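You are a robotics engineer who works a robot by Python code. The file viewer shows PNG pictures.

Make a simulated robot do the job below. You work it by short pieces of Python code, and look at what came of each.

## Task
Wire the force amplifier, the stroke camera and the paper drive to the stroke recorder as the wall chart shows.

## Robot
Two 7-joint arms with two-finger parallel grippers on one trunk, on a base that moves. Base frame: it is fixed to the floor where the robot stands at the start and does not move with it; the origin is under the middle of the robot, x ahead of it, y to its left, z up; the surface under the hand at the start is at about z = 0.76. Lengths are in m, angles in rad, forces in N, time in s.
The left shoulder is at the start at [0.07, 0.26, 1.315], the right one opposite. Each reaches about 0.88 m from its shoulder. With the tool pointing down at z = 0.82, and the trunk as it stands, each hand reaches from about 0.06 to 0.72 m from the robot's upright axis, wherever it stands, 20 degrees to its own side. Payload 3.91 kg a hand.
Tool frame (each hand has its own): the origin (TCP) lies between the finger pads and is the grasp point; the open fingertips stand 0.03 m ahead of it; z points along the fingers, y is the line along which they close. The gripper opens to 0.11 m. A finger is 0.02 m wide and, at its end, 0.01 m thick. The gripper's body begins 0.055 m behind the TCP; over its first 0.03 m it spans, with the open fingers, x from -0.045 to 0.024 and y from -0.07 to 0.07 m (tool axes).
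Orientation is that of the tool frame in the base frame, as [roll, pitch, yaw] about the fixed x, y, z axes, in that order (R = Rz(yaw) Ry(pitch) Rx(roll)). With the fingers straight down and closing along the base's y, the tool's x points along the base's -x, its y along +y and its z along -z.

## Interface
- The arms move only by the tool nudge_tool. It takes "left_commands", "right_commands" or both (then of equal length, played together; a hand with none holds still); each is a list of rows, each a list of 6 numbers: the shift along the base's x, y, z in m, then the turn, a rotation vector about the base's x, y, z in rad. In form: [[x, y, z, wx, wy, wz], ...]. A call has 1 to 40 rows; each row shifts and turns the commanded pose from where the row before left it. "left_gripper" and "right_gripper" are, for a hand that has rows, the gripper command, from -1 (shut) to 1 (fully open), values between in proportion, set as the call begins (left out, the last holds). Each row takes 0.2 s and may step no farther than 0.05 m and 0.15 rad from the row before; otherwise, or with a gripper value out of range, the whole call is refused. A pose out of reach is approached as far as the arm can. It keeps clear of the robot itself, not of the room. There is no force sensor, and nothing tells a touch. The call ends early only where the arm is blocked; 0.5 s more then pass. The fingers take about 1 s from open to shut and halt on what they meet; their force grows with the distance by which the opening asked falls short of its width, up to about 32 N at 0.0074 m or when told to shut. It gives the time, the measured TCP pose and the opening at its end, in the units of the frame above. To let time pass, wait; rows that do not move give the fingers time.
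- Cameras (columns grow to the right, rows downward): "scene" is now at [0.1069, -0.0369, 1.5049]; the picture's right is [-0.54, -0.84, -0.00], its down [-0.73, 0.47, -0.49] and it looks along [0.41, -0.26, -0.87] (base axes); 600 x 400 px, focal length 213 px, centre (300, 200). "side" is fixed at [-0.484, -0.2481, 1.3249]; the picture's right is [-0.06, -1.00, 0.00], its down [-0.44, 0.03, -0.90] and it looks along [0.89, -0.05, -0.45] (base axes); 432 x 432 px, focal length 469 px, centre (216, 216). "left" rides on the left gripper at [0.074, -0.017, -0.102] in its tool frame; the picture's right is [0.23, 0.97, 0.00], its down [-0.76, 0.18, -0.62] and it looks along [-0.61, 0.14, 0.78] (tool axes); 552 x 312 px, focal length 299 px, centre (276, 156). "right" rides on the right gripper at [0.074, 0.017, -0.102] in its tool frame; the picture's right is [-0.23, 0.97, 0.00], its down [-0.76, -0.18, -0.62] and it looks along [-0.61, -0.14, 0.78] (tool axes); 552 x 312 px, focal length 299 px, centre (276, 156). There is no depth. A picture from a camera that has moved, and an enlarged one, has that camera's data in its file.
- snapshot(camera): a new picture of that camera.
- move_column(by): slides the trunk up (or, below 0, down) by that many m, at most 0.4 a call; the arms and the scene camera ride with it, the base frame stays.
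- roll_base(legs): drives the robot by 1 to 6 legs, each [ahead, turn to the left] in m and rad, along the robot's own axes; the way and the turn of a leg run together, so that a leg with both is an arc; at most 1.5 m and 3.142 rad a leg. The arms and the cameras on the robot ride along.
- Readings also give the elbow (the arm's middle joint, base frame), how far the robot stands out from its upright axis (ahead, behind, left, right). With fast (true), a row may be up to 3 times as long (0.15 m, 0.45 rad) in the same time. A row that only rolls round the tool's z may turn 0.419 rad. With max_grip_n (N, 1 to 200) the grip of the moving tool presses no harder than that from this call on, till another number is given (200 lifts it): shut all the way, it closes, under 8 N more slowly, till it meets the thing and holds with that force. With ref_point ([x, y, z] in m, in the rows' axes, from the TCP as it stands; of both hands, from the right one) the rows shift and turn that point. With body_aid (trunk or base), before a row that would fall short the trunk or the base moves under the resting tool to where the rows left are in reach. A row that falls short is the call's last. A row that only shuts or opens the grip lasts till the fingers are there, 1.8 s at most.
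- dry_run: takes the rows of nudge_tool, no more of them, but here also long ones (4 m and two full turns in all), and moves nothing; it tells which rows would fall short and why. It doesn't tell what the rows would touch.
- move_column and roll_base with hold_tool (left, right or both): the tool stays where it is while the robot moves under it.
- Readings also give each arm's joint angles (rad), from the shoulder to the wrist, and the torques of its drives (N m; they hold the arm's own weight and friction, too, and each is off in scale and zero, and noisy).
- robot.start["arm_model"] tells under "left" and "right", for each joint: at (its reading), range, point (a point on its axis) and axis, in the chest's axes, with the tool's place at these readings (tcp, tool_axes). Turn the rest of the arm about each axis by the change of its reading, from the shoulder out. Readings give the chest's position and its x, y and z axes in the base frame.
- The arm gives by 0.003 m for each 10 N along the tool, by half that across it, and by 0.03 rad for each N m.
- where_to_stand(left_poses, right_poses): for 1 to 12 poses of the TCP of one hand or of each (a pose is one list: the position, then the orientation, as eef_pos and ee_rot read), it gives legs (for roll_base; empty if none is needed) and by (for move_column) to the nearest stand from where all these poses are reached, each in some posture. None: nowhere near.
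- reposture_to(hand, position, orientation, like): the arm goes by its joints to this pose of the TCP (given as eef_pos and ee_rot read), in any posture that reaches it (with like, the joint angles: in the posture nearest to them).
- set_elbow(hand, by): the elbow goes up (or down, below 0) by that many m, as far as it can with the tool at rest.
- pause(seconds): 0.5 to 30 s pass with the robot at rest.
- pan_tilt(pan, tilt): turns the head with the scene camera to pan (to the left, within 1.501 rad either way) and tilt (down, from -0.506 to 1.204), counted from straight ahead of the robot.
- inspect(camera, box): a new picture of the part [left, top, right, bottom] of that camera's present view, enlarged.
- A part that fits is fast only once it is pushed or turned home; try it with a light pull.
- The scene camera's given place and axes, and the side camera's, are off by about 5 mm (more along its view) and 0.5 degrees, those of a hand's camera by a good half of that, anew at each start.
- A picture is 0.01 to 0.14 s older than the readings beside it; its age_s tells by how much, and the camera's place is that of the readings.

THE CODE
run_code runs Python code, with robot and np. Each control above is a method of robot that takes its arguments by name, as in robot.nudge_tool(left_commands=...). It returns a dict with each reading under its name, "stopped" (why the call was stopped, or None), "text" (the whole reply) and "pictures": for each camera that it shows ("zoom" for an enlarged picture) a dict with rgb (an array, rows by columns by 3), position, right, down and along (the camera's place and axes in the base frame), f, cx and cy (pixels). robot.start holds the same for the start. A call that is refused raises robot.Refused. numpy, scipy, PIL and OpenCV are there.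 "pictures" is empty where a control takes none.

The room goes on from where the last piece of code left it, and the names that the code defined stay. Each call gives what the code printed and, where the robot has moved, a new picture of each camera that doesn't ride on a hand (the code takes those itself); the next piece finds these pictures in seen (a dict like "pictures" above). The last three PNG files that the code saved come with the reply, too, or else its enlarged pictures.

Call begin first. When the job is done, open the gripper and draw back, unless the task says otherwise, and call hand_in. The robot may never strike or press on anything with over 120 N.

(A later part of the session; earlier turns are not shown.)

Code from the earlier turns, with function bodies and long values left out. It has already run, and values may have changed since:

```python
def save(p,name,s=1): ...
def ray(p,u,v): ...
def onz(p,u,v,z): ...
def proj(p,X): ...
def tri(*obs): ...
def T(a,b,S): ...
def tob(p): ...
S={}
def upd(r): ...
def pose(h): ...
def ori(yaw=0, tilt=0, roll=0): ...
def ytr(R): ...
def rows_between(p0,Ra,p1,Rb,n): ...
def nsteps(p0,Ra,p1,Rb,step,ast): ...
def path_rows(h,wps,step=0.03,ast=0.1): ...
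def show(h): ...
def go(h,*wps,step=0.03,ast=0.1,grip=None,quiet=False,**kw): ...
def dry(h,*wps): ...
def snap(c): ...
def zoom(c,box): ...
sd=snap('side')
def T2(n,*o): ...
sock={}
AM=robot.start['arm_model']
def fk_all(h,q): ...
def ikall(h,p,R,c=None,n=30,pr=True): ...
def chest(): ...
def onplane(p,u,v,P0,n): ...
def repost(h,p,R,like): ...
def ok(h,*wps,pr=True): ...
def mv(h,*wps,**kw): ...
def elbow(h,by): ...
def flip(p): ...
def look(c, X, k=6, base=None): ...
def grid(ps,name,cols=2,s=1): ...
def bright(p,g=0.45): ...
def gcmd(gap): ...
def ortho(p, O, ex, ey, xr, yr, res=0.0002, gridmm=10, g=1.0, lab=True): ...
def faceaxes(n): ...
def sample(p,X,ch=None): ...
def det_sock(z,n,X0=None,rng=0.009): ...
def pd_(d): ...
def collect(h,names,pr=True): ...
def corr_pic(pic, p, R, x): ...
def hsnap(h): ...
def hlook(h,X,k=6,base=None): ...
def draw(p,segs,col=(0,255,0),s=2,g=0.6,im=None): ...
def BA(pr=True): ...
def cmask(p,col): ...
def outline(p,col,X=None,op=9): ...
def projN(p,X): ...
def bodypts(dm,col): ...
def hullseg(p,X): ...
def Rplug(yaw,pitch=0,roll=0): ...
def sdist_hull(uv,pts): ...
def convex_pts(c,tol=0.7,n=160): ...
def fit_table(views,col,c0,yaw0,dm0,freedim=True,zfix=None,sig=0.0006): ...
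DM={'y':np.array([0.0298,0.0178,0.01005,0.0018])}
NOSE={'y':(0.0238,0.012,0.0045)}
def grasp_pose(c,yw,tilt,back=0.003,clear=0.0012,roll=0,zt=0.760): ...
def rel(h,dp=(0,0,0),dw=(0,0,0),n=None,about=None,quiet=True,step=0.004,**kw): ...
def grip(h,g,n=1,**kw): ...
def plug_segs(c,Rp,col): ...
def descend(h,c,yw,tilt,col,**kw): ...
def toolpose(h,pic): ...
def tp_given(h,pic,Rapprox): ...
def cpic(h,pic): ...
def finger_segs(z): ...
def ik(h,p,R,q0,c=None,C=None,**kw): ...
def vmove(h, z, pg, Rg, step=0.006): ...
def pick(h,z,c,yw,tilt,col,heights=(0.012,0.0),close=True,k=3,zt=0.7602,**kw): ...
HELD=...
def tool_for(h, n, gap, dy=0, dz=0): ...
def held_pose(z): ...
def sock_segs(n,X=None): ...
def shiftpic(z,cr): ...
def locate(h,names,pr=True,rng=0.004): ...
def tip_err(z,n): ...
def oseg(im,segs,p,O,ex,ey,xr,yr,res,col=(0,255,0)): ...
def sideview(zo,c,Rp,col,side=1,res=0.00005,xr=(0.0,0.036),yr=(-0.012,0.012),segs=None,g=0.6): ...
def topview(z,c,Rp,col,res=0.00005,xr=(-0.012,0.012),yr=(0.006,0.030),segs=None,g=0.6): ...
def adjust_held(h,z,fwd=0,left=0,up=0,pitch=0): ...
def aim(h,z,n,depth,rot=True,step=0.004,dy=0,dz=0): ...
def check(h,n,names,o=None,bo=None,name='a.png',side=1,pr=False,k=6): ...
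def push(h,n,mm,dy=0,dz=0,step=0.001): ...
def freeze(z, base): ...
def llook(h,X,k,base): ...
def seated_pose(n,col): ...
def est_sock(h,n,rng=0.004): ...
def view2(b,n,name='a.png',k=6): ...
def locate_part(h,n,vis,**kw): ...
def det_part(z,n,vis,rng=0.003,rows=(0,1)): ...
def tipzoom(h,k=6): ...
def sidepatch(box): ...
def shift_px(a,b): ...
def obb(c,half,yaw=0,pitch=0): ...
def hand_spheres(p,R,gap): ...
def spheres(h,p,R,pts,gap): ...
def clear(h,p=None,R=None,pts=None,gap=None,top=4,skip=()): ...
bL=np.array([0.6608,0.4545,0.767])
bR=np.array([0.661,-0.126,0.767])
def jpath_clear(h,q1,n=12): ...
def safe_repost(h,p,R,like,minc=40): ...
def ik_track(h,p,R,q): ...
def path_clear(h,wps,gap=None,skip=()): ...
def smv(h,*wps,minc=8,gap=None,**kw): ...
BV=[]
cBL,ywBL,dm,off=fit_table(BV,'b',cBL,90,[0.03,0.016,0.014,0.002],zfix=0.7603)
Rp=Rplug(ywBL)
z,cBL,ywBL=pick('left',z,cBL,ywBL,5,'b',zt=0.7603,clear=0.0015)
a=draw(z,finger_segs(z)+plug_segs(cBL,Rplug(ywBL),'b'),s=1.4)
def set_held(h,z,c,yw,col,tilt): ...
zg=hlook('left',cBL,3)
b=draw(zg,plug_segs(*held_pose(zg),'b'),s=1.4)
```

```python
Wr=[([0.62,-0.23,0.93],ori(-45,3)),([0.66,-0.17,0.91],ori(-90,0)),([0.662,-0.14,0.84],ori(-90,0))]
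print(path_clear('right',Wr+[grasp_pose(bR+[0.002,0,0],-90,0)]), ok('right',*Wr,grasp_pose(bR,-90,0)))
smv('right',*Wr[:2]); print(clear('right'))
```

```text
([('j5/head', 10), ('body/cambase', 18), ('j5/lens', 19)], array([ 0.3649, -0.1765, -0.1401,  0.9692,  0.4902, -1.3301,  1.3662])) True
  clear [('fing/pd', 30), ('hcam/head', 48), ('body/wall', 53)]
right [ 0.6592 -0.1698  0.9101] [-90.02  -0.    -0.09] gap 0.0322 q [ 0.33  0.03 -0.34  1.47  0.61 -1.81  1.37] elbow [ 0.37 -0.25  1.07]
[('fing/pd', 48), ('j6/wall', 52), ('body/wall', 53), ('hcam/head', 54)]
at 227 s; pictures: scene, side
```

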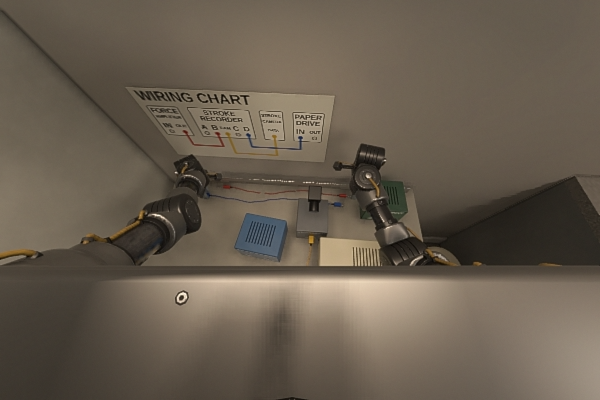

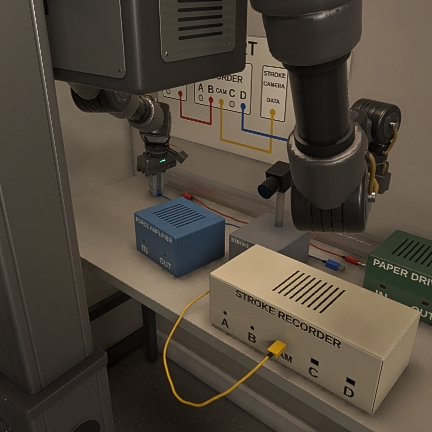

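```python
def nullscan(h,target=None,steps=range(-8,9,2)):
    p,R=pose(h); q0=np.array(S[h+'_joint angles']); out={}
    for sgn in(1,-1):
        q=q0.copy(); prev=None
        for i in range(1,10):
            P,Q,pts,axs=fk_all(h,q); J=np.vstack([np.cross(axs,P-pts).T,axs.T]); n=np.linalg.svd(J)[2][-1]
            if prev is None: n*=np.sign(n[4])*sgn
            elif n@prev<0: n=-n
            prev=n; q,pts=ik_track(h,p,R,q+0.2*n); out[sgn*i]=(q.copy(),pts)
    out[0]=ik_track(h,p,R,q0)
    for k in steps:
        q,pts=out[k]; s=''
        if target:
            qq=q
            for t in np.linspace(0.2,1,5): qq,pp=ik_track(h,p+(target[0]-p)*t,target[1],qq)
            s=(qq.round(2),clear(h,*target,pp,top=3))
        print(k,q.round(2),'elbow',pts[3].round(3),s)
    return out
NS=nullscan('right',grasp_pose(bR+[0.002,0,0],-90,0))
```

```text
-8 [ 0.31 -0.12  0.14  1.47 -0.66 -1.82  2.2 ] elbow [ 0.365 -0.208  1.066] (array([ 0.4 ,  0.01, -0.27,  0.97, -0.48, -1.33,  2.37]), [('body/cambase', 18), ('fing/cambase', 31), ('j6/head', 34)])
-6 [ 0.29 -0.08  0.01  1.5  -0.34 -1.81  1.99] elbow [ 0.358 -0.219  1.062] (array([ 0.37, -0.04, -0.23,  1.01, -0.25, -1.37,  2.12]), [('body/cambase', 18), ('fing/cambase', 31), ('j6/head', 34)])
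-4 [ 0.28 -0.04 -0.11  1.52 -0.02 -1.8   1.79] elbow [ 0.357 -0.231  1.06 ] (array([ 0.35, -0.08, -0.21,  1.02,  0.01, -1.38,  1.86]), [('body/cambase', 18), ('fing/cambase', 31), ('j6/head', 34)])
-2 [ 0.29  0.   -0.23  1.51  0.29 -1.8   1.58] elbow [ 0.362 -0.241  1.061] (array([ 0.35, -0.13, -0.18,  1.01,  0.27, -1.36,  1.6 ]), [('body/cambase', 18), ('j5/head', 28), ('fing/cambase', 31)])
0 [ 0.32  0.03 -0.35  1.48  0.61 -1.82  1.38] elbow [ 0.372 -0.249  1.065] (array([ 0.37, -0.18, -0.14,  0.97,  0.5 , -1.33,  1.35]), [('j5/head', 9), ('j5/lens', 18), ('body/cambase', 18)])
2 [ 0.37  0.06 -0.47  1.43  0.92 -1.84  1.17] elbow [ 0.386 -0.255  1.072] (array([ 0.4 , -0.24, -0.06,  0.91,  0.69, -1.26,  1.12]), [('j5/head', -6), ('j5/lens', 7), ('fore/head', 15)])
4 [ 0.43  0.08 -0.59  1.36  1.23 -1.89  0.96] elbow [ 0.405 -0.259  1.081] (array([ 0.43, -0.29,  0.04,  0.87,  0.82, -1.19,  0.94]), [('j5/head', -15), ('j5/lens', 4), ('fore/head', 5)])
6 [ 0.49  0.1  -0.7   1.28  1.47 -1.95  0.8 ] elbow [ 0.423 -0.262  1.091] (array([ 0.46, -0.32,  0.12,  0.84,  0.89, -1.13,  0.84]), [('j5/head', -18), ('fore/head', 2), ('j5/lens', 6)])
8 [ 0.49  0.1  -0.7   1.28  1.47 -1.95  0.8 ] elbow [ 0.423 -0.262  1.091] (array([ 0.46, -0.32,  0.12,  0.84,  0.89, -1.13,  0.84]), [('j5/head', -18), ('fore/head', 2), ('j5/lens', 6)])
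at 227 s; pictures: none, as the robot has not moved
```

```python
p,R=pose('right')
safe_repost('right',p,R,NS[-5][0],minc=30)
smv('right',([0.662,-0.135,0.84],ori(-90,0))); print(clear('right'))
z=hlook('right',bR,3.5); cBR,ywBR,_,_=fit_table([z],'b',bR,-90,DM['b'],False,zfix=0.7603)
save({'rgb':draw(z,finger_segs(z)+plug_segs(cBR,Rplug(ywBR),'b'))},'a.png')
print(ok('right',grasp_pose(cBR,ywBR,0)),path_clear('right',[grasp_pose(cBR,ywBR,0)]))
```

```text
aim [ 0.28 -0.06 -0.05  1.51 -0.18 -1.8   1.89] err 0.0000 marg 0.21 ('fing/pd', 46)
right [ 0.6594 -0.1697  0.9098] [-89.97   0.11  -0.21] gap 0.0322 q [ 0.28 -0.05 -0.07  1.51 -0.12 -1.8   1.84] elbow [ 0.36 -0.23  1.06]
  clear [('hcam/head', 37), ('fing/cambase', 43), ('fing/rail', 47)]
right [ 0.6615 -0.1343  0.8403] [-89.91   0.29  -0.03] gap 0.0322 q [ 0.31 -0.05 -0.18  1.24 -0.06 -1.56  1.9 ] elbow [ 0.37 -0.22  1.06]
[('hcam/head', 36), ('fing/cambase', 43), ('fing/rail', 47), ('j6/head', 49)]
   med 0.42 off [-0.0016  0.0003 -0.9931]
centre [ 0.6646 -0.1274  0.7668] yaw -90.36 dims [29.8002 15.6534 13.8812  1.9556] table 0.7599
True ([('body/cambase', 19), ('fing/cambase', 33), ('j6/head', 36)], array([ 0.3547, -0.0687, -0.2074,  1.0151, -0.046 , -1.3758,  1.9189]))
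at 230 s; pictures: scene, side, a.png
```

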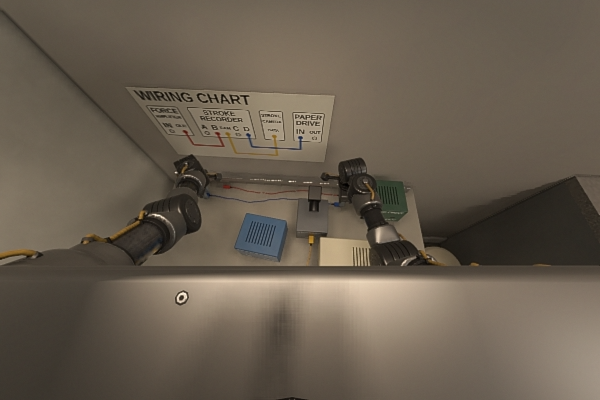

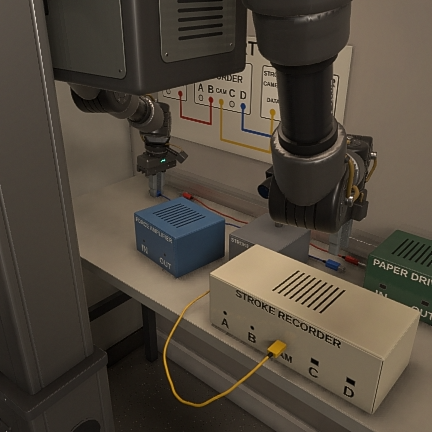

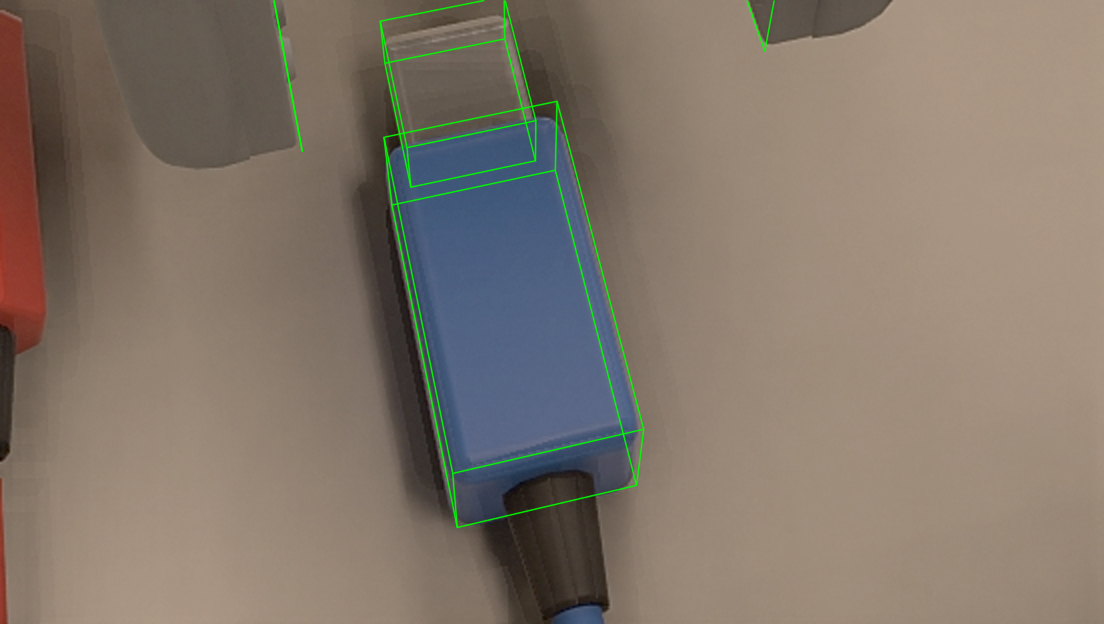

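```python
_cmask=cmask
def cmask(p,col):
    s,t=_cmask(p,col)
    if col=='b' and p.get('h')=='right': t=0.03
    return s,t
z,cBR,ywBR=pick('right',z,cBR,ywBR,0,'b',zt=0.7603,clear=0.0018); print(clear('right'))
a=draw(z,finger_segs(z)+plug_segs(cBR,Rplug(ywBR),'b'),s=1.4)
set_held('right',z,cBR,ywBR,'b',0)
grip('right',-1)
zg=hlook('right',cBR,3); b=draw(zg,plug_segs(*held_pose(zg),'b'),s=1.4)
grid([a,b],'a.png')
```

```text
med 0.3 off [-0.0016  0.0004 -0.478 ]
centre [ 0.6654 -0.1266  0.767 ] yaw -90.54 dims [29.8002 15.6534 13.8812  1.9556] table 0.7601
plug in tool [-2.4345  1.0566 38.2955] wanted [-3.     -0.0094 25.0718] z read 0.806 0.8048627055990604
   med 0.3 off [-0.0016  0.0005  0.1558]
centre [ 0.6652 -0.1262  0.7673] yaw -90.06 dims [29.8002 15.6534 13.8812  1.9556] table 0.7604
plug in tool [-1.8575  0.556  24.5221] wanted [-2.9999  0.025  24.7901] z read 0.7921 0.7919809527335381
[('body/cambase', 19), ('fing/cambase', 33), ('j6/head', 36), ('fing/rail', 38)]
held [-1.8574  0.     24.678 ]
right gap 0.0151
at 234 s; pictures: scene, side, a.png
```

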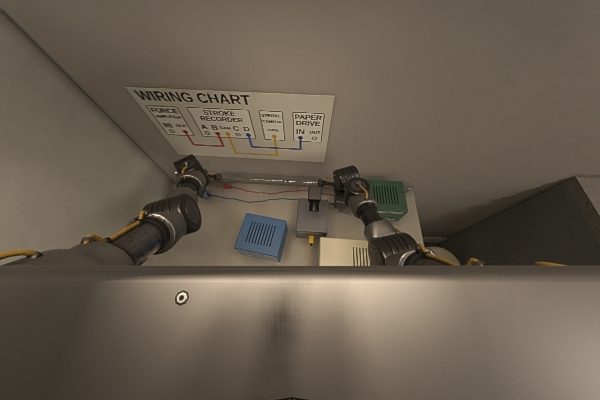

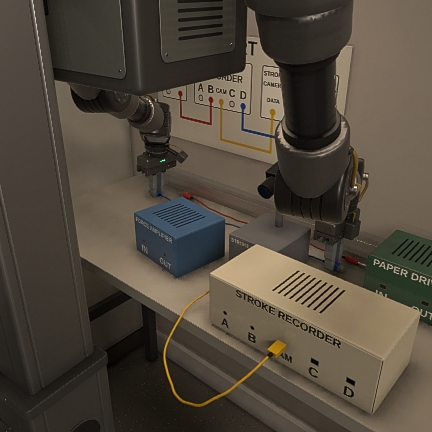

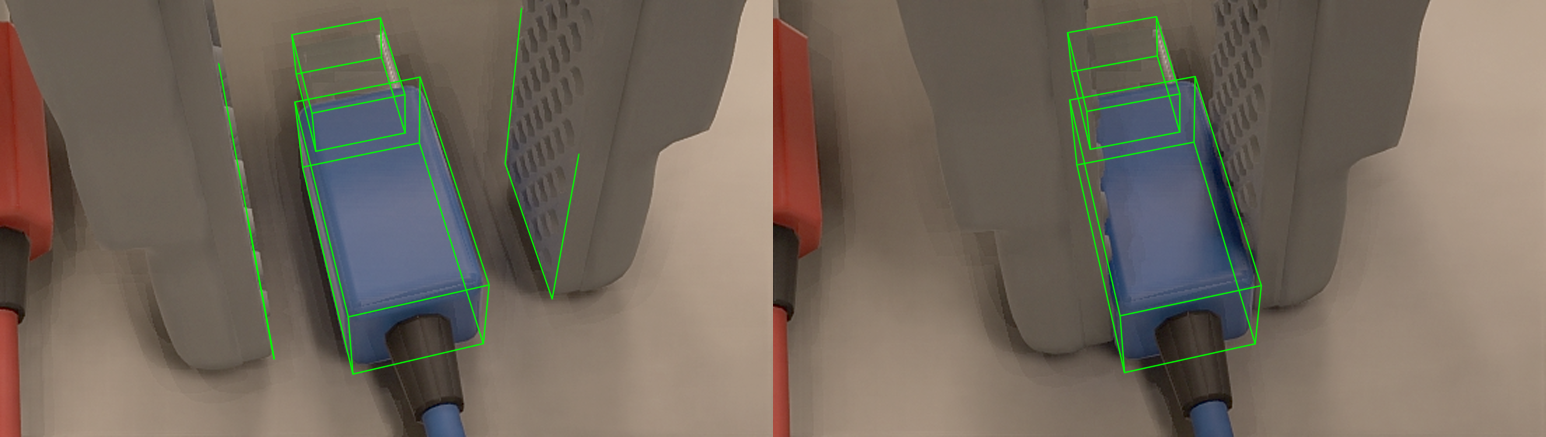

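```python
def both_rows(WL,WR,step,ast):
    pl,Rl=pose('left'); pr_,Rr=pose('right'); L=[];Rr_=[]
    for (a,A),(b,Bq) in zip(WL,WR):
        a=np.array(a,float); b=np.array(b,float)
        n=max(nsteps(pl,Rl,a,A,step,ast),nsteps(pr_,Rr,b,Bq,step,ast))
        L+=rows_between(pl,Rl,a,A,n); Rr_+=rows_between(pr_,Rr,b,Bq,n); pl,Rl,pr_,Rr=a,A,b,Bq
    return L,Rr_
def both(WL,WR,step=0.02,ast=0.08,minc=8,run=True):
    L,Rr=both_rows(WL,WR,step,ast); assert len(L)<=40,len(L)
    t=robot.dry_run(left_commands=L,right_commands=Rr)['text']; cl,ql=path_clear('left',WL); cr,qr=path_clear('right',WR)
    print(t,'\n L',cl,ql.round(2),'\n R',cr,qr.round(2))
    if not run: return
    if 'fall short' in t or min(cl[0][1],cr[0][1])<minc: raise RuntimeError('no')
    upd(robot.nudge_tool(left_commands=L,right_commands=Rr)); show('left'); show('right')
WL=[([0.668,0.44,0.81],ori(90,5)),([0.668,0.40,0.90],ori(90,5,-10)),([0.67,0.385,1.12],ori(90,0,-45))]
WR=[([0.665,-0.127,0.81],ori(-90,0)),([0.666,-0.155,0.90],ori(-90,0,10)),([0.67,-0.165,1.12],ori(-90,0,45))]
both(WL,WR,run=False)
both(WL[:2],WR[:2],step=0.01)
```

```text
every row is in reach 
 L [('fing/rail', 40), ('body/wall', 40), ('j6/wall', 41)] [ 0.36 -0.08  0.22  2.06  0.76 -1.68  0.52] 
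 R [('body/cambase', 29), ('hcam/head', 29), ('fing/cambase', 36)] [ 0.28  0.29 -0.43  2.23 -0.18 -1.69  2.32]
every row is in reach 
 L [('fing/rail', 40), ('body/wall', 40), ('j6/wall', 41)] [ 0.39  0.04  0.05  1.32  0.71 -1.51  0.72] 
 R [('body/cambase', 29), ('hcam/head', 29), ('fing/cambase', 36)] [ 0.22 -0.   -0.18  1.56 -0.14 -1.62  1.96]
left [0.668  0.3999 0.8973] [90.11  5.12 -9.85] gap 0.015 q [ 0.39  0.04  0.05  1.31  0.72 -1.5   0.73] elbow [0.35 0.29 1.08]
right [ 0.6661 -0.1541  0.9004] [-89.82  -0.17  10.18] gap 0.0151 q [ 0.22 -0.   -0.18  1.56 -0.11 -1.61  1.93] elbow [ 0.34 -0.24  1.05]
at 237 s; pictures: scene, side
```

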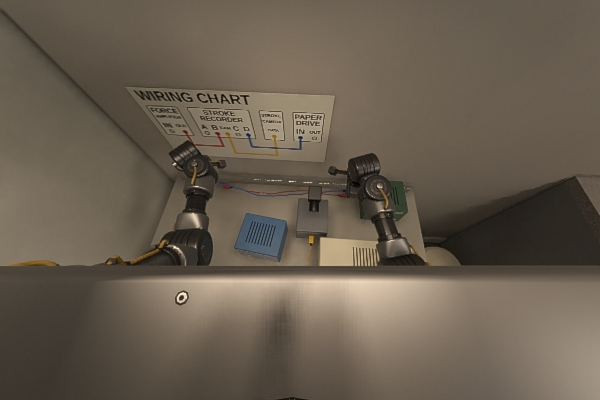

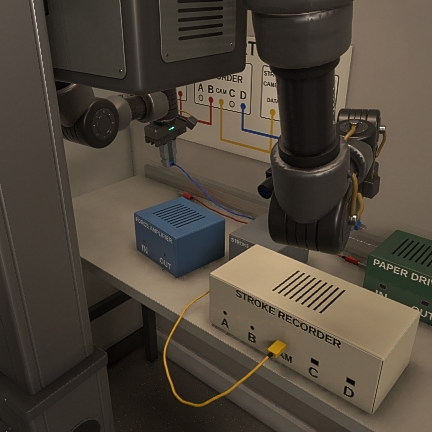

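```python
both(WL[2:],WR[2:],step=0.012)
z=zoom('scene',[170,110,400,250]); save(bright(z,0.7),'a.png',2)
b=hsnap('right'); save(bright(flip(b),0.7),'b.png',1.5)
```

```text
every row is in reach 
 L [('body/wall', 55), ('fing/wall', 63), ('hcam/wall', 82)] [ 0.36 -0.08  0.22  2.06  0.76 -1.68  0.52] 
 R [('hcam/head', 38), ('body/wall', 61), ('fing/pd', 64)] [ 0.29  0.3  -0.45  2.24 -0.15 -1.69  2.32]
left [0.6709 0.3851 1.1211] [ 90.07  -0.   -45.13] gap 0.015 q [ 0.36 -0.09  0.23  2.06  0.72 -1.67  0.55] elbow [0.35 0.25 1.08]
right [ 0.6686 -0.1648  1.1199] [-89.74   0.16  45.01] gap 0.0151 q [ 0.28  0.29 -0.43  2.23 -0.17 -1.69  2.31] elbow [ 0.36 -0.34  1.07]
at 241 s; pictures: scene, side, a.png, b.png
```

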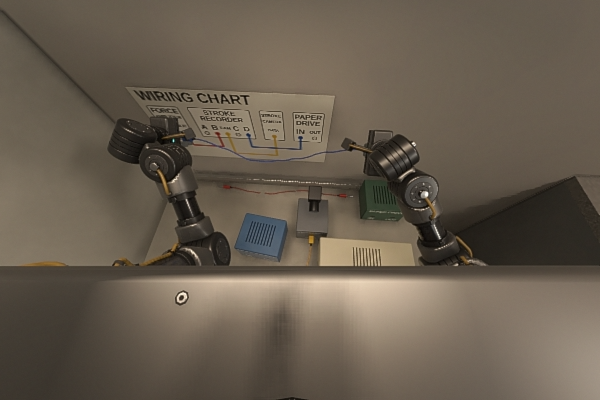

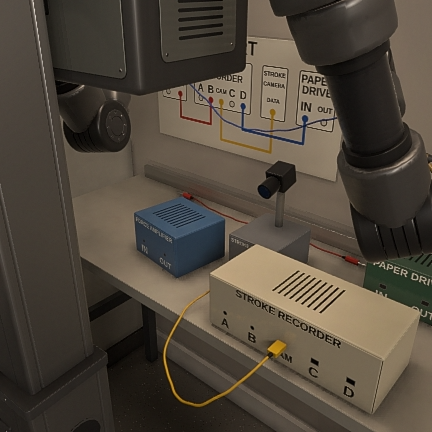

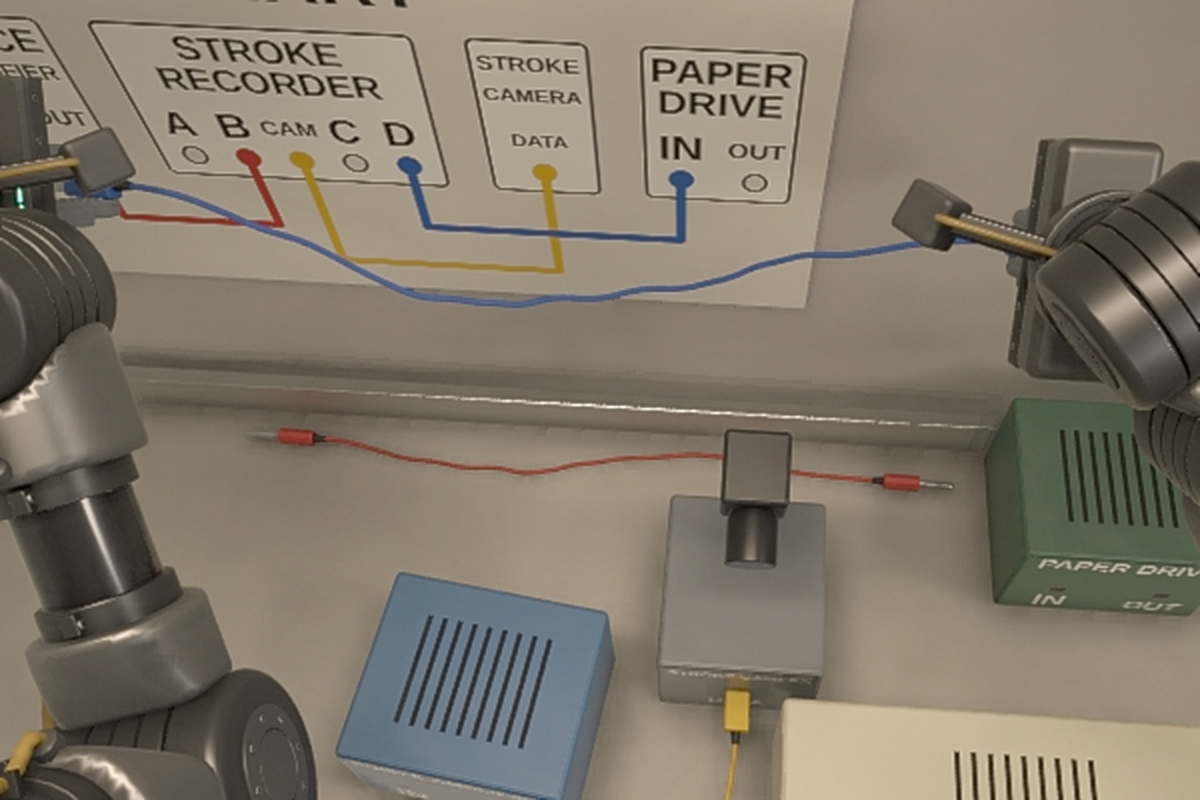

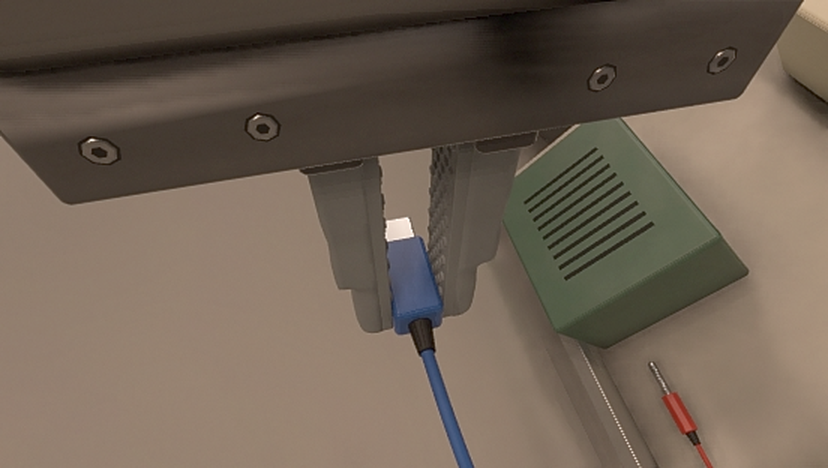

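```python
print(onplane(snap('side'),255,133,[0.69,0,0],[1,0,0]),onplane(snap('side'),300,126,[0.69,0,0],[1,0,0]))
upd(robot.roll_base(legs=[[-0.24,0.0]])); print(chest()[0]); show('left'); show('right')
def ikall2(h,p,R,c,hd,n=12):
    C=Rplug(hd); rg=np.array(AM[h]['range']); rs=np.random.RandomState(1); out=[]
    for q0 in [[0.3,0.1,-0.5,1.4,0,-1.4,0.3],[0.1,0.4,-0.5,1.8,0.3,-1.4,0.3],[0.6,0.2,-1.2,1.2,-0.6,-1.0,1.5]]:
        q,e,m,pts=ik(h,p,R,q0,np.array(c),C)
        if e<1e-3: out.append((q,m,pts))
    return out
for c,hd in[([0.0,-0.015,1.415],-30),([0.0,-0.2,1.415],-10),([0.0,-0.1,1.415],-25)]:
    print('==',c,hd)
    for n,h,(p,R) in[('PIN','left',tool_for('left','PIN',-0.013)),('D','right',tool_for('right','D',0.02)),('obsD','left',([0.275,-0.11,0.845],ori(-45,45))),('obsPIN','right',([0.53,-0.42,0.85],ori(60,30)))]:
        for q,m,pts in ikall2(h,np.array(p),R,c,hd)[:2]: print(n,q.round(2),'%.2f'%m,pts[3].round(2),clear(h,np.array(p),R,pts,top=2))
```

```text
[0.69   0.1237 1.011 ] [0.69   0.0043 1.0498]
[-0.1039 -0.0225  1.4157]
left [0.432  0.3643 1.1199] [ 90.07  -0.08 -45.01] gap 0.015 q [ 0.36 -0.09  0.23  2.06  0.72 -1.67  0.55] elbow [0.1  0.23 1.07]
right [ 0.4284 -0.1852  1.1193] [-90.02   0.08  44.84] gap 0.0151 q [ 0.28  0.29 -0.43  2.23 -0.17 -1.69  2.31] elbow [ 0.12 -0.36  1.07]
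== [0.0, -0.015, 1.415] -30
D [ 0.06 -0.03 -0.31  1.54 -0.22 -1.61  0.01] 0.37 [-0.01 -0.28  1.04] [('body/rec', 20), ('fing/rec', 37)]
D [ 0.06 -0.02 -0.35  1.55 -0.07 -1.61 -0.11] 0.38 [-0.02 -0.28  1.04] [('body/rec', 20), ('fing/rec', 37)]
obsD [-0.25  0.22 -1.11  1.77  0.87 -0.62 -0.  ] 0.60 [0.15 0.26 1.05] [('fing/rec', 35), ('body/rec', 52)]
obsD [-0.25  0.22 -1.11  1.77  0.86 -0.62 -0.  ] 0.60 [0.15 0.26 1.05] [('fing/rec', 35), ('body/rec', 52)]
== [0.0, -0.2, 1.415] -10
PIN [ 0.69 -0.18 -0.53  0.56 -0.37 -1.15  1.06] 0.22 [ 0.35 -0.08  1.15] [('fing/pd', 7), ('body/pd', 26)]
PIN [ 0.69 -0.19 -0.51  0.57 -0.34 -1.17  1.02] 0.22 [ 0.35 -0.08  1.15] [('fing/pd', 7), ('body/pd', 26)]
D [-0.08  0.07 -0.69  1.73  0.13 -1.62  0.38] 0.39 [ 0.02 -0.47  1.04] [('body/rec', 20), ('fing/rec', 37)]
D [-0.06  0.08 -0.75  1.72  0.34 -1.62  0.24] 0.38 [ 0.02 -0.48  1.04] [('body/rec', 20), ('fing/rec', 37)]
obsD [-0.3   0.59 -0.99  1.93  0.36 -0.53  0.2 ] 0.58 [0.07 0.25 1.1 ] [('fing/rec', 35), ('body/rec', 52)]
obsD [-0.3   0.6  -1.    1.93  0.36 -0.53  0.2 ] 0.58 [0.07 0.25 1.1 ] [('fing/rec', 35), ('body/rec', 52)]
obsPIN [ 0.49  0.12 -0.2   0.96 -1.06 -0.8  -0.07] 0.40 [ 0.22 -0.54  1.1 ] [('fing/rec', 46), ('body/rec', 49)]
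obsPIN [ 0.48  0.1  -0.15  0.96 -1.06 -0.84 -0.1 ] 0.41 [ 0.22 -0.54  1.1 ] [('fing/rec', 46), ('body/rec', 49)]
== [0.0, -0.1, 1.415] -25
PIN [ 0.65 -0.11 -0.41  0.66 -0.29 -1.23  1.12] 0.29 [ 0.38 -0.05  1.13] [('fing/pd', 7), ('body/pd', 26)]
PIN [ 0.64 -0.12 -0.4   0.67 -0.23 -1.24  1.06] 0.28 [ 0.37 -0.05  1.13] [('fing/pd', 7), ('body/pd', 26)]
D [-0.01 -0.   -0.52  1.62 -0.05 -1.62  0.13] 0.39 [-0.02 -0.36  1.04] [('body/rec', 20), ('fing/rec', 37)]
D [-0.    0.01 -0.56  1.62  0.09 -1.62  0.03] 0.39 [-0.02 -0.36  1.04] [('body/rec', 20), ('fing/rec', 37)]
obsD [-0.29  0.43 -1.15  1.88  0.79 -0.58  0.09] 0.63 [0.15 0.26 1.07] [('fing/rec', 35), ('body/rec', 52)]
obsD [-0.3   0.42 -1.12  1.88  0.77 -0.58  0.08] 0.63 [0.14 0.26 1.07] [('fing/rec', 35), ('body/rec', 52)]
obsPIN [ 0.75 -0.13  0.25  0.39 -0.54 -1.05 -1.1 ] 0.27 [ 0.22 -0.44  1.16] [('fing/rec', 46), ('body/rec', 49)]
obsPIN [ 0.75 -0.13  0.25  0.39 -0.54 -1.05 -1.1 ] 0.27 [ 0.22 -0.44  1.16] [('fing/rec', 46), ('body/rec', 49)]
at 243 s; pictures: scene, side
```

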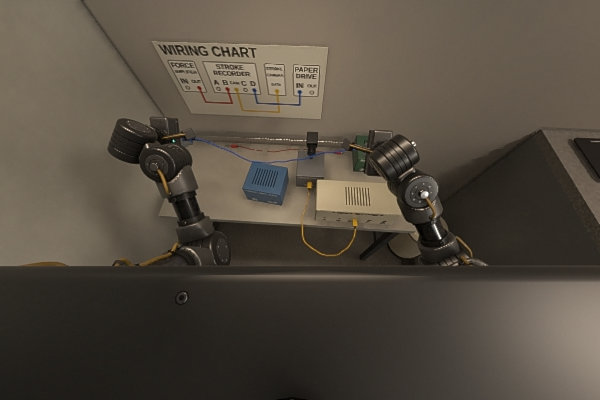

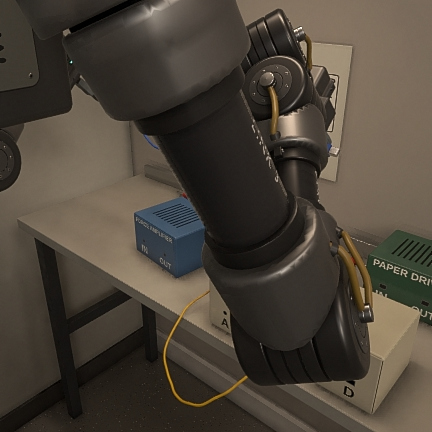

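```python
WL=[([0.33,0.24,1.09],ori(10,42))]; WR=[([0.36,-0.17,1.09],ori(0,42))]
both(WL,WR,run=False)
robot.pan_tilt(pan=-1.5,tilt=0.55); b=snap('scene'); print(proj(b,sd['position'])); save(bright(b,0.7),'a.png',1.6)
robot.pan_tilt(pan=0,tilt=1.0)
```

```text
every row is in reach 
 L [('fing/amp', 214), ('elbow/lwall', 224), ('fore/lwall', 275)] [ 0.12  0.43 -0.47  2.38 -0.11 -1.69  0.81] 
 R [('fing/rec', 192), ('fing/lens', 199), ('fing/head', 205)] [ 0.19  0.35 -0.55  2.36 -0.32 -1.76  1.02]
[377.1809 231.7991]
at 248 s; pictures: scene, side, a.png
```

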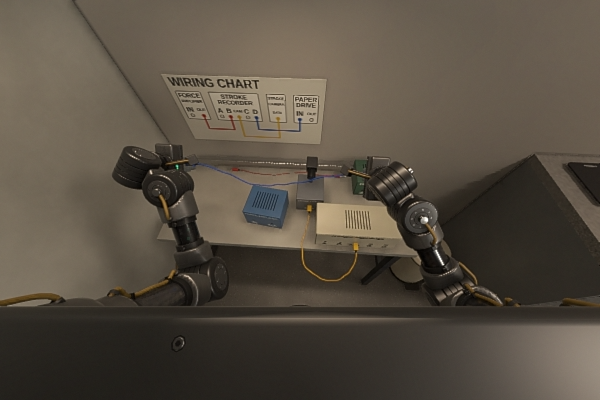

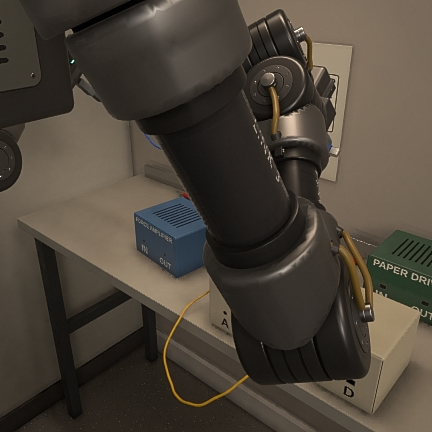

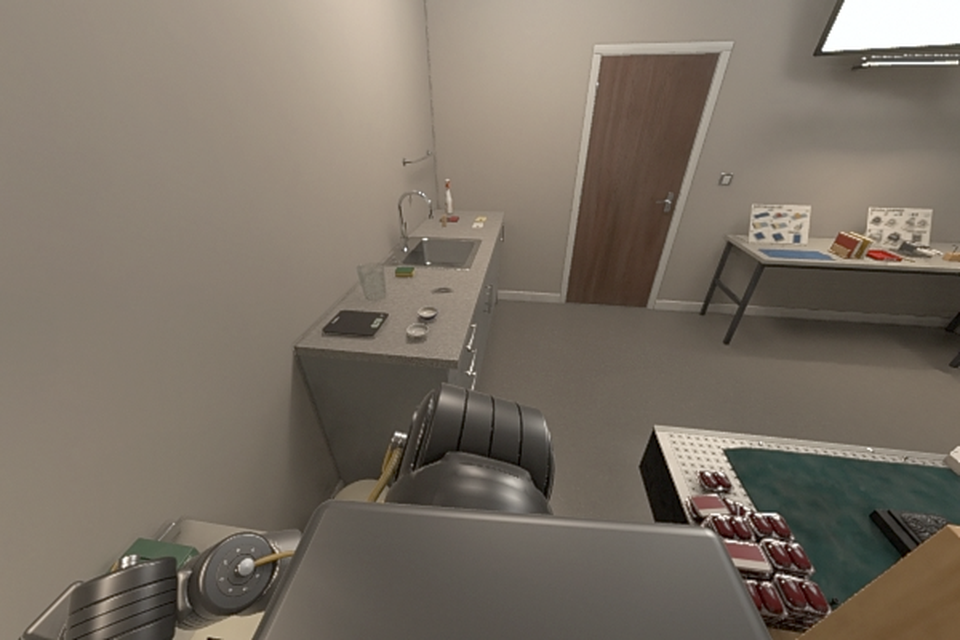

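```python
for zz in(0.7,0.8,0.95):
    print(zz,onz(b,655/1.6,427/1.6,zz),onz(b,690/1.6,520/1.6,zz),onz(b,950/1.6,525/1.6,zz),onz(b,775/1.6,635/1.6,zz))
print('foot',onz(b,640/1.6,465/1.6,0.6))
i0=tob(ims0) if 'ims0' in dir() else None
robot.pan_tilt(pan=1.5,tilt=0.6); b2=snap('scene'); save(bright(b2,0.7),'a.png',1.6); robot.pan_tilt(pan=0,tilt=1.0)
```

```text
0.7 [-0.5343 -1.0175  0.7   ] [-0.5363 -0.6942  0.7   ] [-1.2229 -0.7824  0.7   ] [-0.6254 -0.4663  0.7   ]
0.8 [-0.4826 -0.9218  0.8   ] [-0.4844 -0.6327  0.8   ] [-1.0985 -0.7116  0.8   ] [-0.5641 -0.4288  0.8   ]
0.95 [-0.4051 -0.7783  0.95  ] [-0.4066 -0.5403  0.95  ] [-0.912  -0.6052  0.95  ] [-0.4722 -0.3726  0.95  ]
foot [-0.4862 -0.9296  0.6   ]
at 252 s; pictures: scene, side, a.png
```

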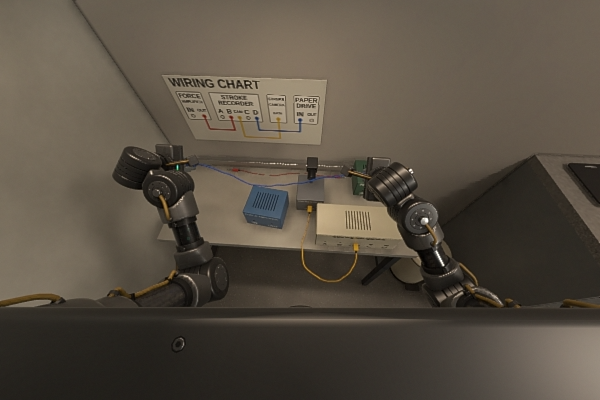

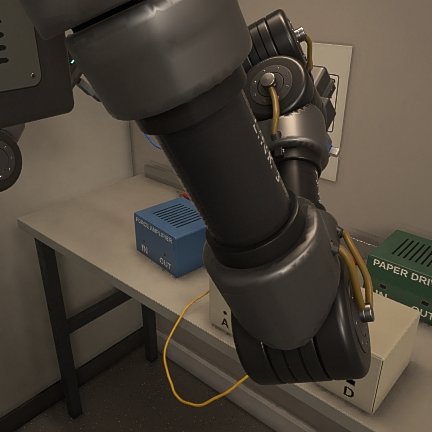

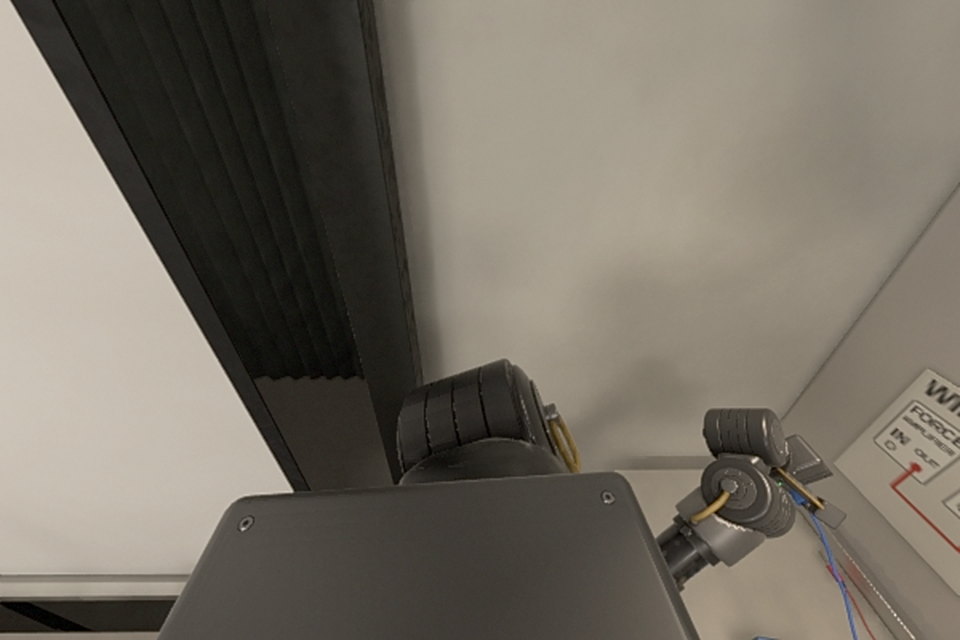

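```python
both(WL,WR,step=0.015)
upd(robot.roll_base(legs=[[0.035,0.0],[0,-1.05]])); print(chest()[0],S['robot x, y, heading']); show('left'); show('right')
```

```text
every row is in reach 
 L [('fing/amp', 214), ('elbow/lwall', 224), ('fore/lwall', 275)] [ 0.12  0.43 -0.47  2.38 -0.11 -1.69  0.81] 
 R [('fing/rec', 192), ('fing/lens', 199), ('fing/head', 205)] [ 0.19  0.35 -0.55  2.36 -0.32 -1.76  1.02]
left [0.3289 0.2396 1.0921] [ 9.78 41.83 -0.2 ] gap 0.0151 q [ 0.11  0.4  -0.44  2.38 -0.09 -1.7   0.74] elbow [-0.    0.38  1.07]
right [ 0.3567 -0.1708  1.0895] [ 0.06 42.    0.02] gap 0.0151 q [ 0.19  0.35 -0.55  2.35 -0.32 -1.75  1.  ] elbow [ 0.08 -0.39  1.07]
[-0.0737 -0.0199  1.4166] [-0.0642, 0.0384, -1.74]
left [ 0.3775 -0.2587  1.0919] [-49.27  41.6   -0.24] gap 0.0151 q [ 0.11  0.4  -0.44  2.38 -0.09 -1.7   0.74] elbow [0.32 0.1  1.07]
right [ 0.0412 -0.4951  1.0893] [-59.    41.77   0.03] gap 0.015 q [ 0.19  0.35 -0.55  2.35 -0.32 -1.76  1.01] elbow [-0.29 -0.37  1.07]
at 260 s; pictures: scene, side
```

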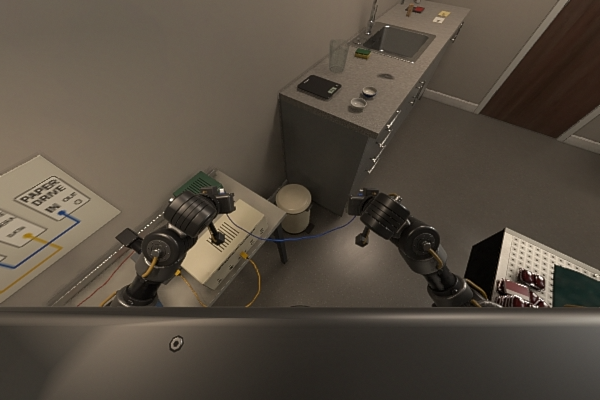

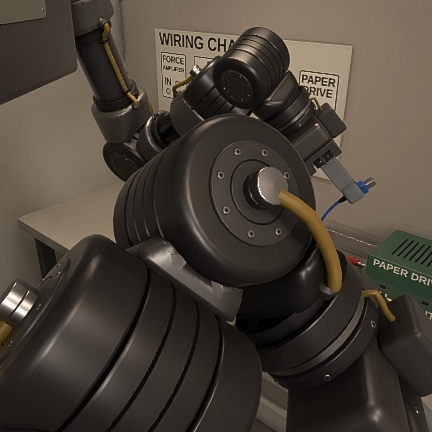

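```python
upd(robot.roll_base(legs=[[0.17,0.0],[0,0.60]])); print(chest()[0],S['robot x, y, heading']); show('left'); show('right'); print(clear('left'),clear('right'))
pD,RD=tool_for('right','D',0.02)
WL=[([0.36,-0.07,0.98],ori(-30,38)),([0.275,-0.11,0.92],ori(-40,40)),([0.265,-0.11,0.86],ori(-45,45))]
WR=[([0.28,-0.38,0.98],ori(-10,22)),(pD+[-0.015,-0.01,0.07],ori(0,8)),(pD,RD)]
both(WL,WR,run=False)
```

```text
[ 0.0243 -0.1582  1.415 ] [-0.0969, -0.1295, -1.138]
left [ 0.5301 -0.0993  1.0917] [-14.66  41.6   -0.24] gap 0.0151 q [ 0.11  0.4  -0.44  2.38 -0.09 -1.69  0.74] elbow [0.29 0.16 1.07]
right [ 0.3881 -0.4859  1.0895] [-24.45  41.88   0.03] gap 0.015 q [ 0.19  0.35 -0.55  2.35 -0.31 -1.76  1.  ] elbow [ 0.05 -0.57  1.07]
[('fing/head', 83), ('fing/lens', 99), ('fing/post', 133), ('body/head', 141)] [('fing/rec', 220), ('hcam/rec', 241), ('body/rec', 250), ('flange/rec', 283)]
left hand would fall short: row 19, 20, 21 (row 19: joint 3, 7 at its end (1 is at the shoulder); short by 0.006 m and 0.017 rad; another posture of the arm reaches the last pose; with body_aid the robot looks for a place from which the rows are in reach) 
 L [('fing/rec', 41), ('body/rec', 69), ('fing/lens', 76)] [ 0.83  0.01 -2.57  1.97 -0.92 -1.87  3.  ] 
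 R [('body/rec', 20), ('fing/rec', 37), ('flange/rec', 57)] [-0.08  0.04 -0.61  1.71 -0.19 -1.62  0.44]
at 264 s; pictures: scene, side
```

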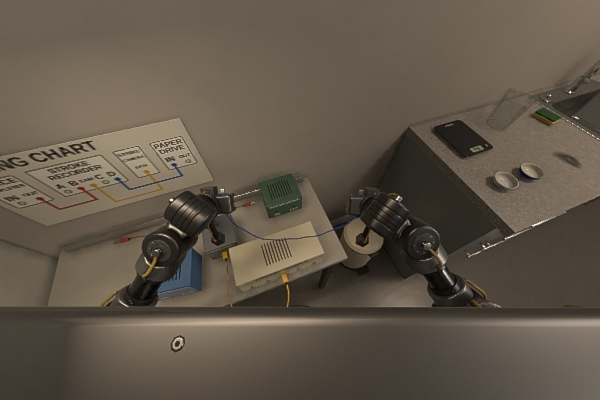

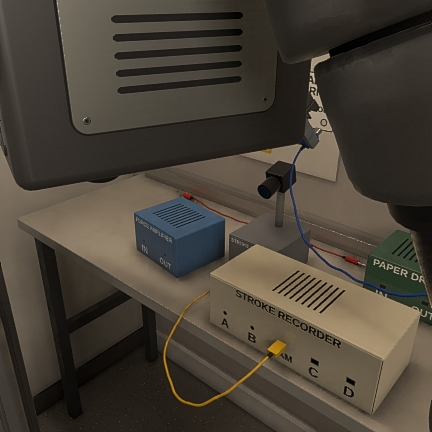

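```python
pP,RP=tool_for('left','PIN',0.014); print(pP)
WL=[([0.55,-0.22,1.0],ori(-5,20)),(pP+[0,0,0.08],RP)]
WR=[([0.33,-0.47,1.02],ori(-20,30)),([0.28,-0.46,0.97],ori(-10,20))]
both(WL+[(pP,RP),(tool_for('left','PIN',-0.017)[0],RP)],WR+WR[-1:]*2,run=False)
both(WL,WR,step=0.015)
```

```text
[ 0.5548 -0.2632  0.83  ]
every row is in reach 
 L [('fing/pd', 3), ('body/pd', 25), ('hcam/rec', 45)] [ 0.48 -0.12 -0.38  0.93 -0.05 -1.36  0.8 ] 
 R [('fing/rec', 115), ('body/rec', 170), ('flange/rec', 212)] [-0.23  0.21 -0.38  2.3   0.13 -1.67  0.13]
every row is in reach 
 L [('fing/pd', 41), ('fing/rec', 67), ('fing/head', 83)] [ 0.38 -0.11 -0.41  1.35 -0.04 -1.68  0.81] 
 R [('fing/rec', 115), ('body/rec', 170), ('flange/rec', 212)] [-0.23  0.21 -0.38  2.3   0.13 -1.67  0.13]
left [ 0.5576 -0.2642  0.91  ] [0.05 5.1  0.09] gap 0.015 q [ 0.39 -0.11 -0.41  1.34 -0.02 -1.67  0.8 ] elbow [ 0.32 -0.05  1.08]
right [ 0.2789 -0.4596  0.97  ] [-10.36  19.82  -0.09] gap 0.015 q [-0.23  0.22 -0.39  2.3   0.11 -1.67  0.17] elbow [-0.08 -0.47  1.05]
at 268 s; pictures: scene, side
```

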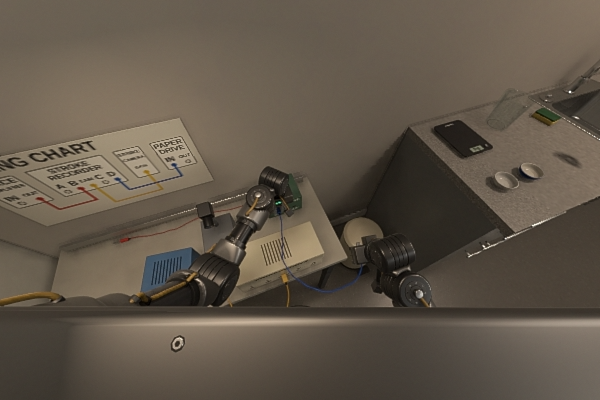

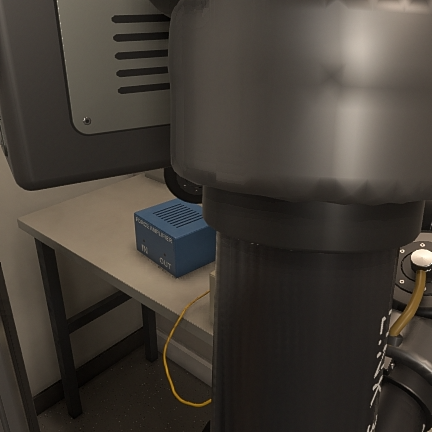

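```python
both([(pP,RP)],[([0.32,-0.44,0.96],ori(-15,20))],step=0.008)
bl=locate('left',['PIN','POUT']); tip_err(bl,'PIN'); z=view2(bl,'PIN',k=4); save(bright(flip(bl),0.7),'b.png',2); print(S['left_joint torques'])
```

```text
every row is in reach 
 L [('fing/pd', 32), ('body/pd', 33), ('hcam/rec', 45)] [ 0.4  -0.11 -0.43  1.06 -0.01 -1.41  0.81] 
 R [('fing/rec', 83), ('body/rec', 141), ('flange/rec', 182)] [-0.09  0.23 -0.51  2.18  0.01 -1.68  0.47]
left [ 0.5528 -0.2647  0.8302] [0.47 5.16 0.21] gap 0.015 q [ 0.39 -0.11 -0.44  1.07 -0.   -1.41  0.81] elbow [ 0.32 -0.05  1.08]
right [ 0.3207 -0.4395  0.9606] [-14.68  20.28   0.14] gap 0.015 q [-0.09  0.24 -0.52  2.18  0.02 -1.67  0.46] elbow [-0.03 -0.49  1.04]
    PIN False [-0.0013  0.185   2.07  ] w 12.12 h 9.06 rms 0.010
    POUT True [-0.0006  0.08    2.12  ] w 12.97 h 9.04 rms 0.000
left cam shift [-0.4575  0.1338 -1.499   0.2969  0.7181 -0.0265] n 1 chi 1.7
tip: in -16.13 left -0.86 up 0.17 mm; yaw 0.10 pitch(down) -0.06 roll 0.19
[15.65, -6.03, 0.47, 6.87, 0.2, -0.01, 0.11]
at 270 s; pictures: scene, side, a.png, b.png
```

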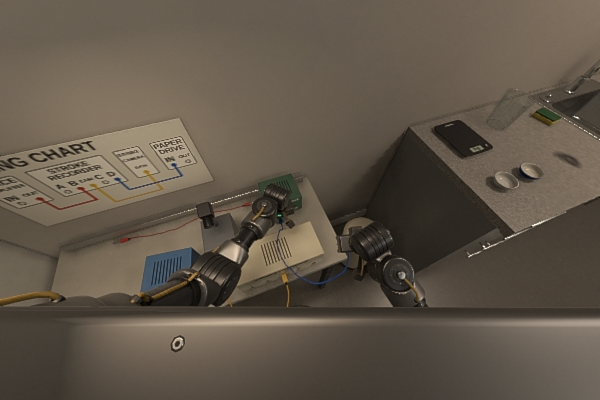

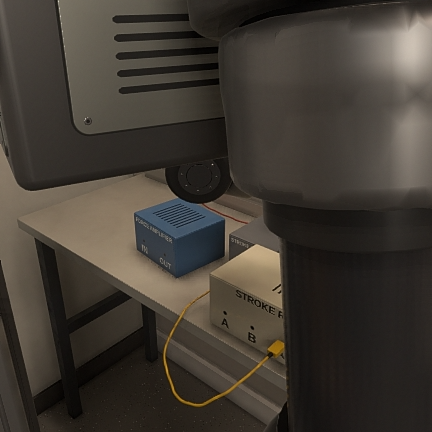

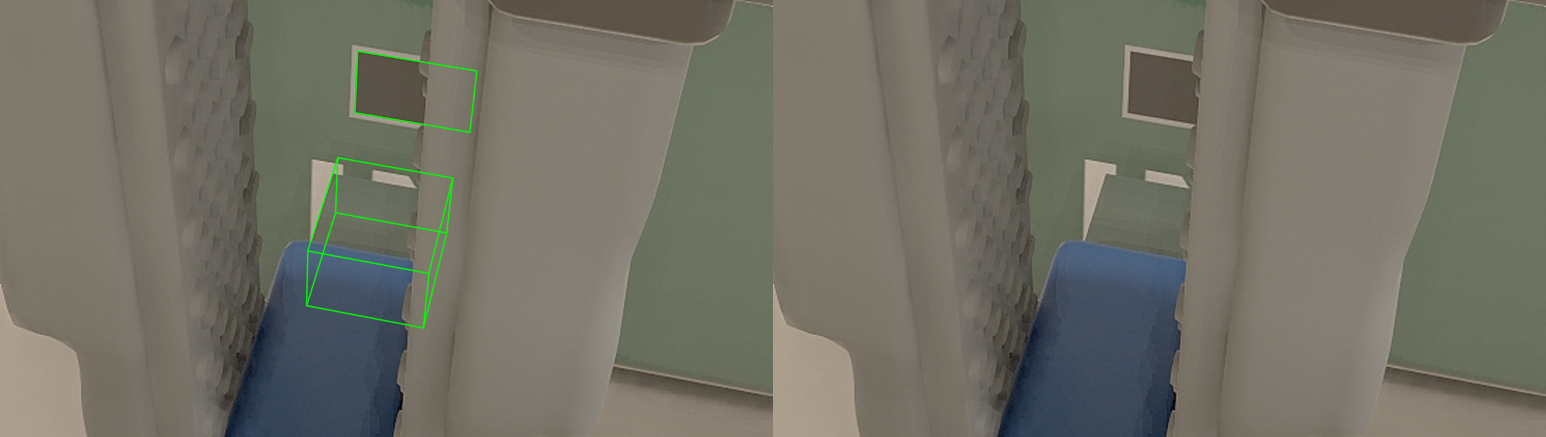

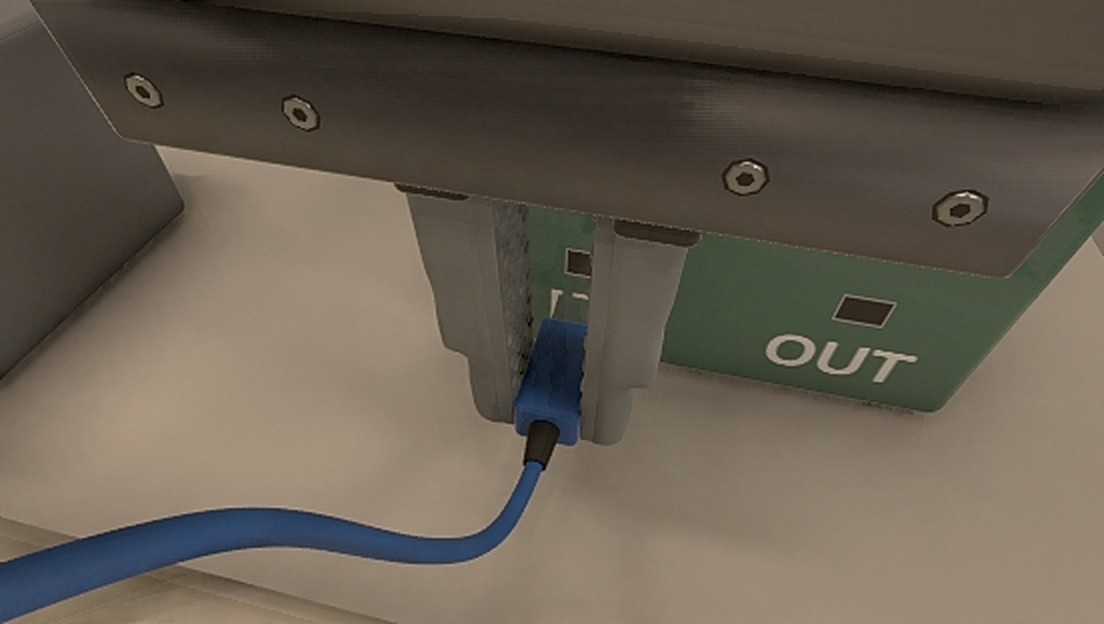

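```python
aim('left',bl,'PIN',-0.002,step=0.003,dz=0.0002)
bl=locate('left',['POUT']); t,e=tip_err(bl,'PIN'); za=llook('left',sock['PIN'],6,bl)
aim('left',bl,'PIN',0.002,rot=False,step=0.0015,dz=0.0002); print(S['left_joint torques'])
bl=locate('left',['POUT']); t,e=tip_err(bl,'PIN'); z=view2(bl,'PIN'); save(bright(za,0.5),'b.png',1.4)
```

```text
tip: in -16.13 left -0.86 up 0.17 mm; yaw 0.10 pitch(down) -0.06 roll 0.19
    POUT True [-0.0035  0.49    2.4   ] w 12.87 h 8.96 rms 0.000
left cam shift [-0.954   0.0496 -1.2185  0.2277  0.73   -0.1486] n 1 chi 1.4
tip: in -1.55 left 0.22 up -1.14 mm; yaw 0.07 pitch(down) 0.07 roll -0.16
tip: in -1.55 left 0.22 up -1.14 mm; yaw 0.07 pitch(down) 0.07 roll -0.16
[16.77, -6.59, 0.25, 6.64, -0.09, -0.05, 0.09]
    POUT True [-0.0146  2.0399  3.39  ] w 12.81 h 8.94 rms 0.000
left cam shift [-1.532  -1.0382 -1.4534 -0.1061  0.998  -0.601 ] n 1 chi 1.7
tip: in 2.09 left -0.04 up 0.76 mm; yaw 0.06 pitch(down) 0.09 roll -0.27
at 273 s; pictures: scene, side, a.png, b.png
```

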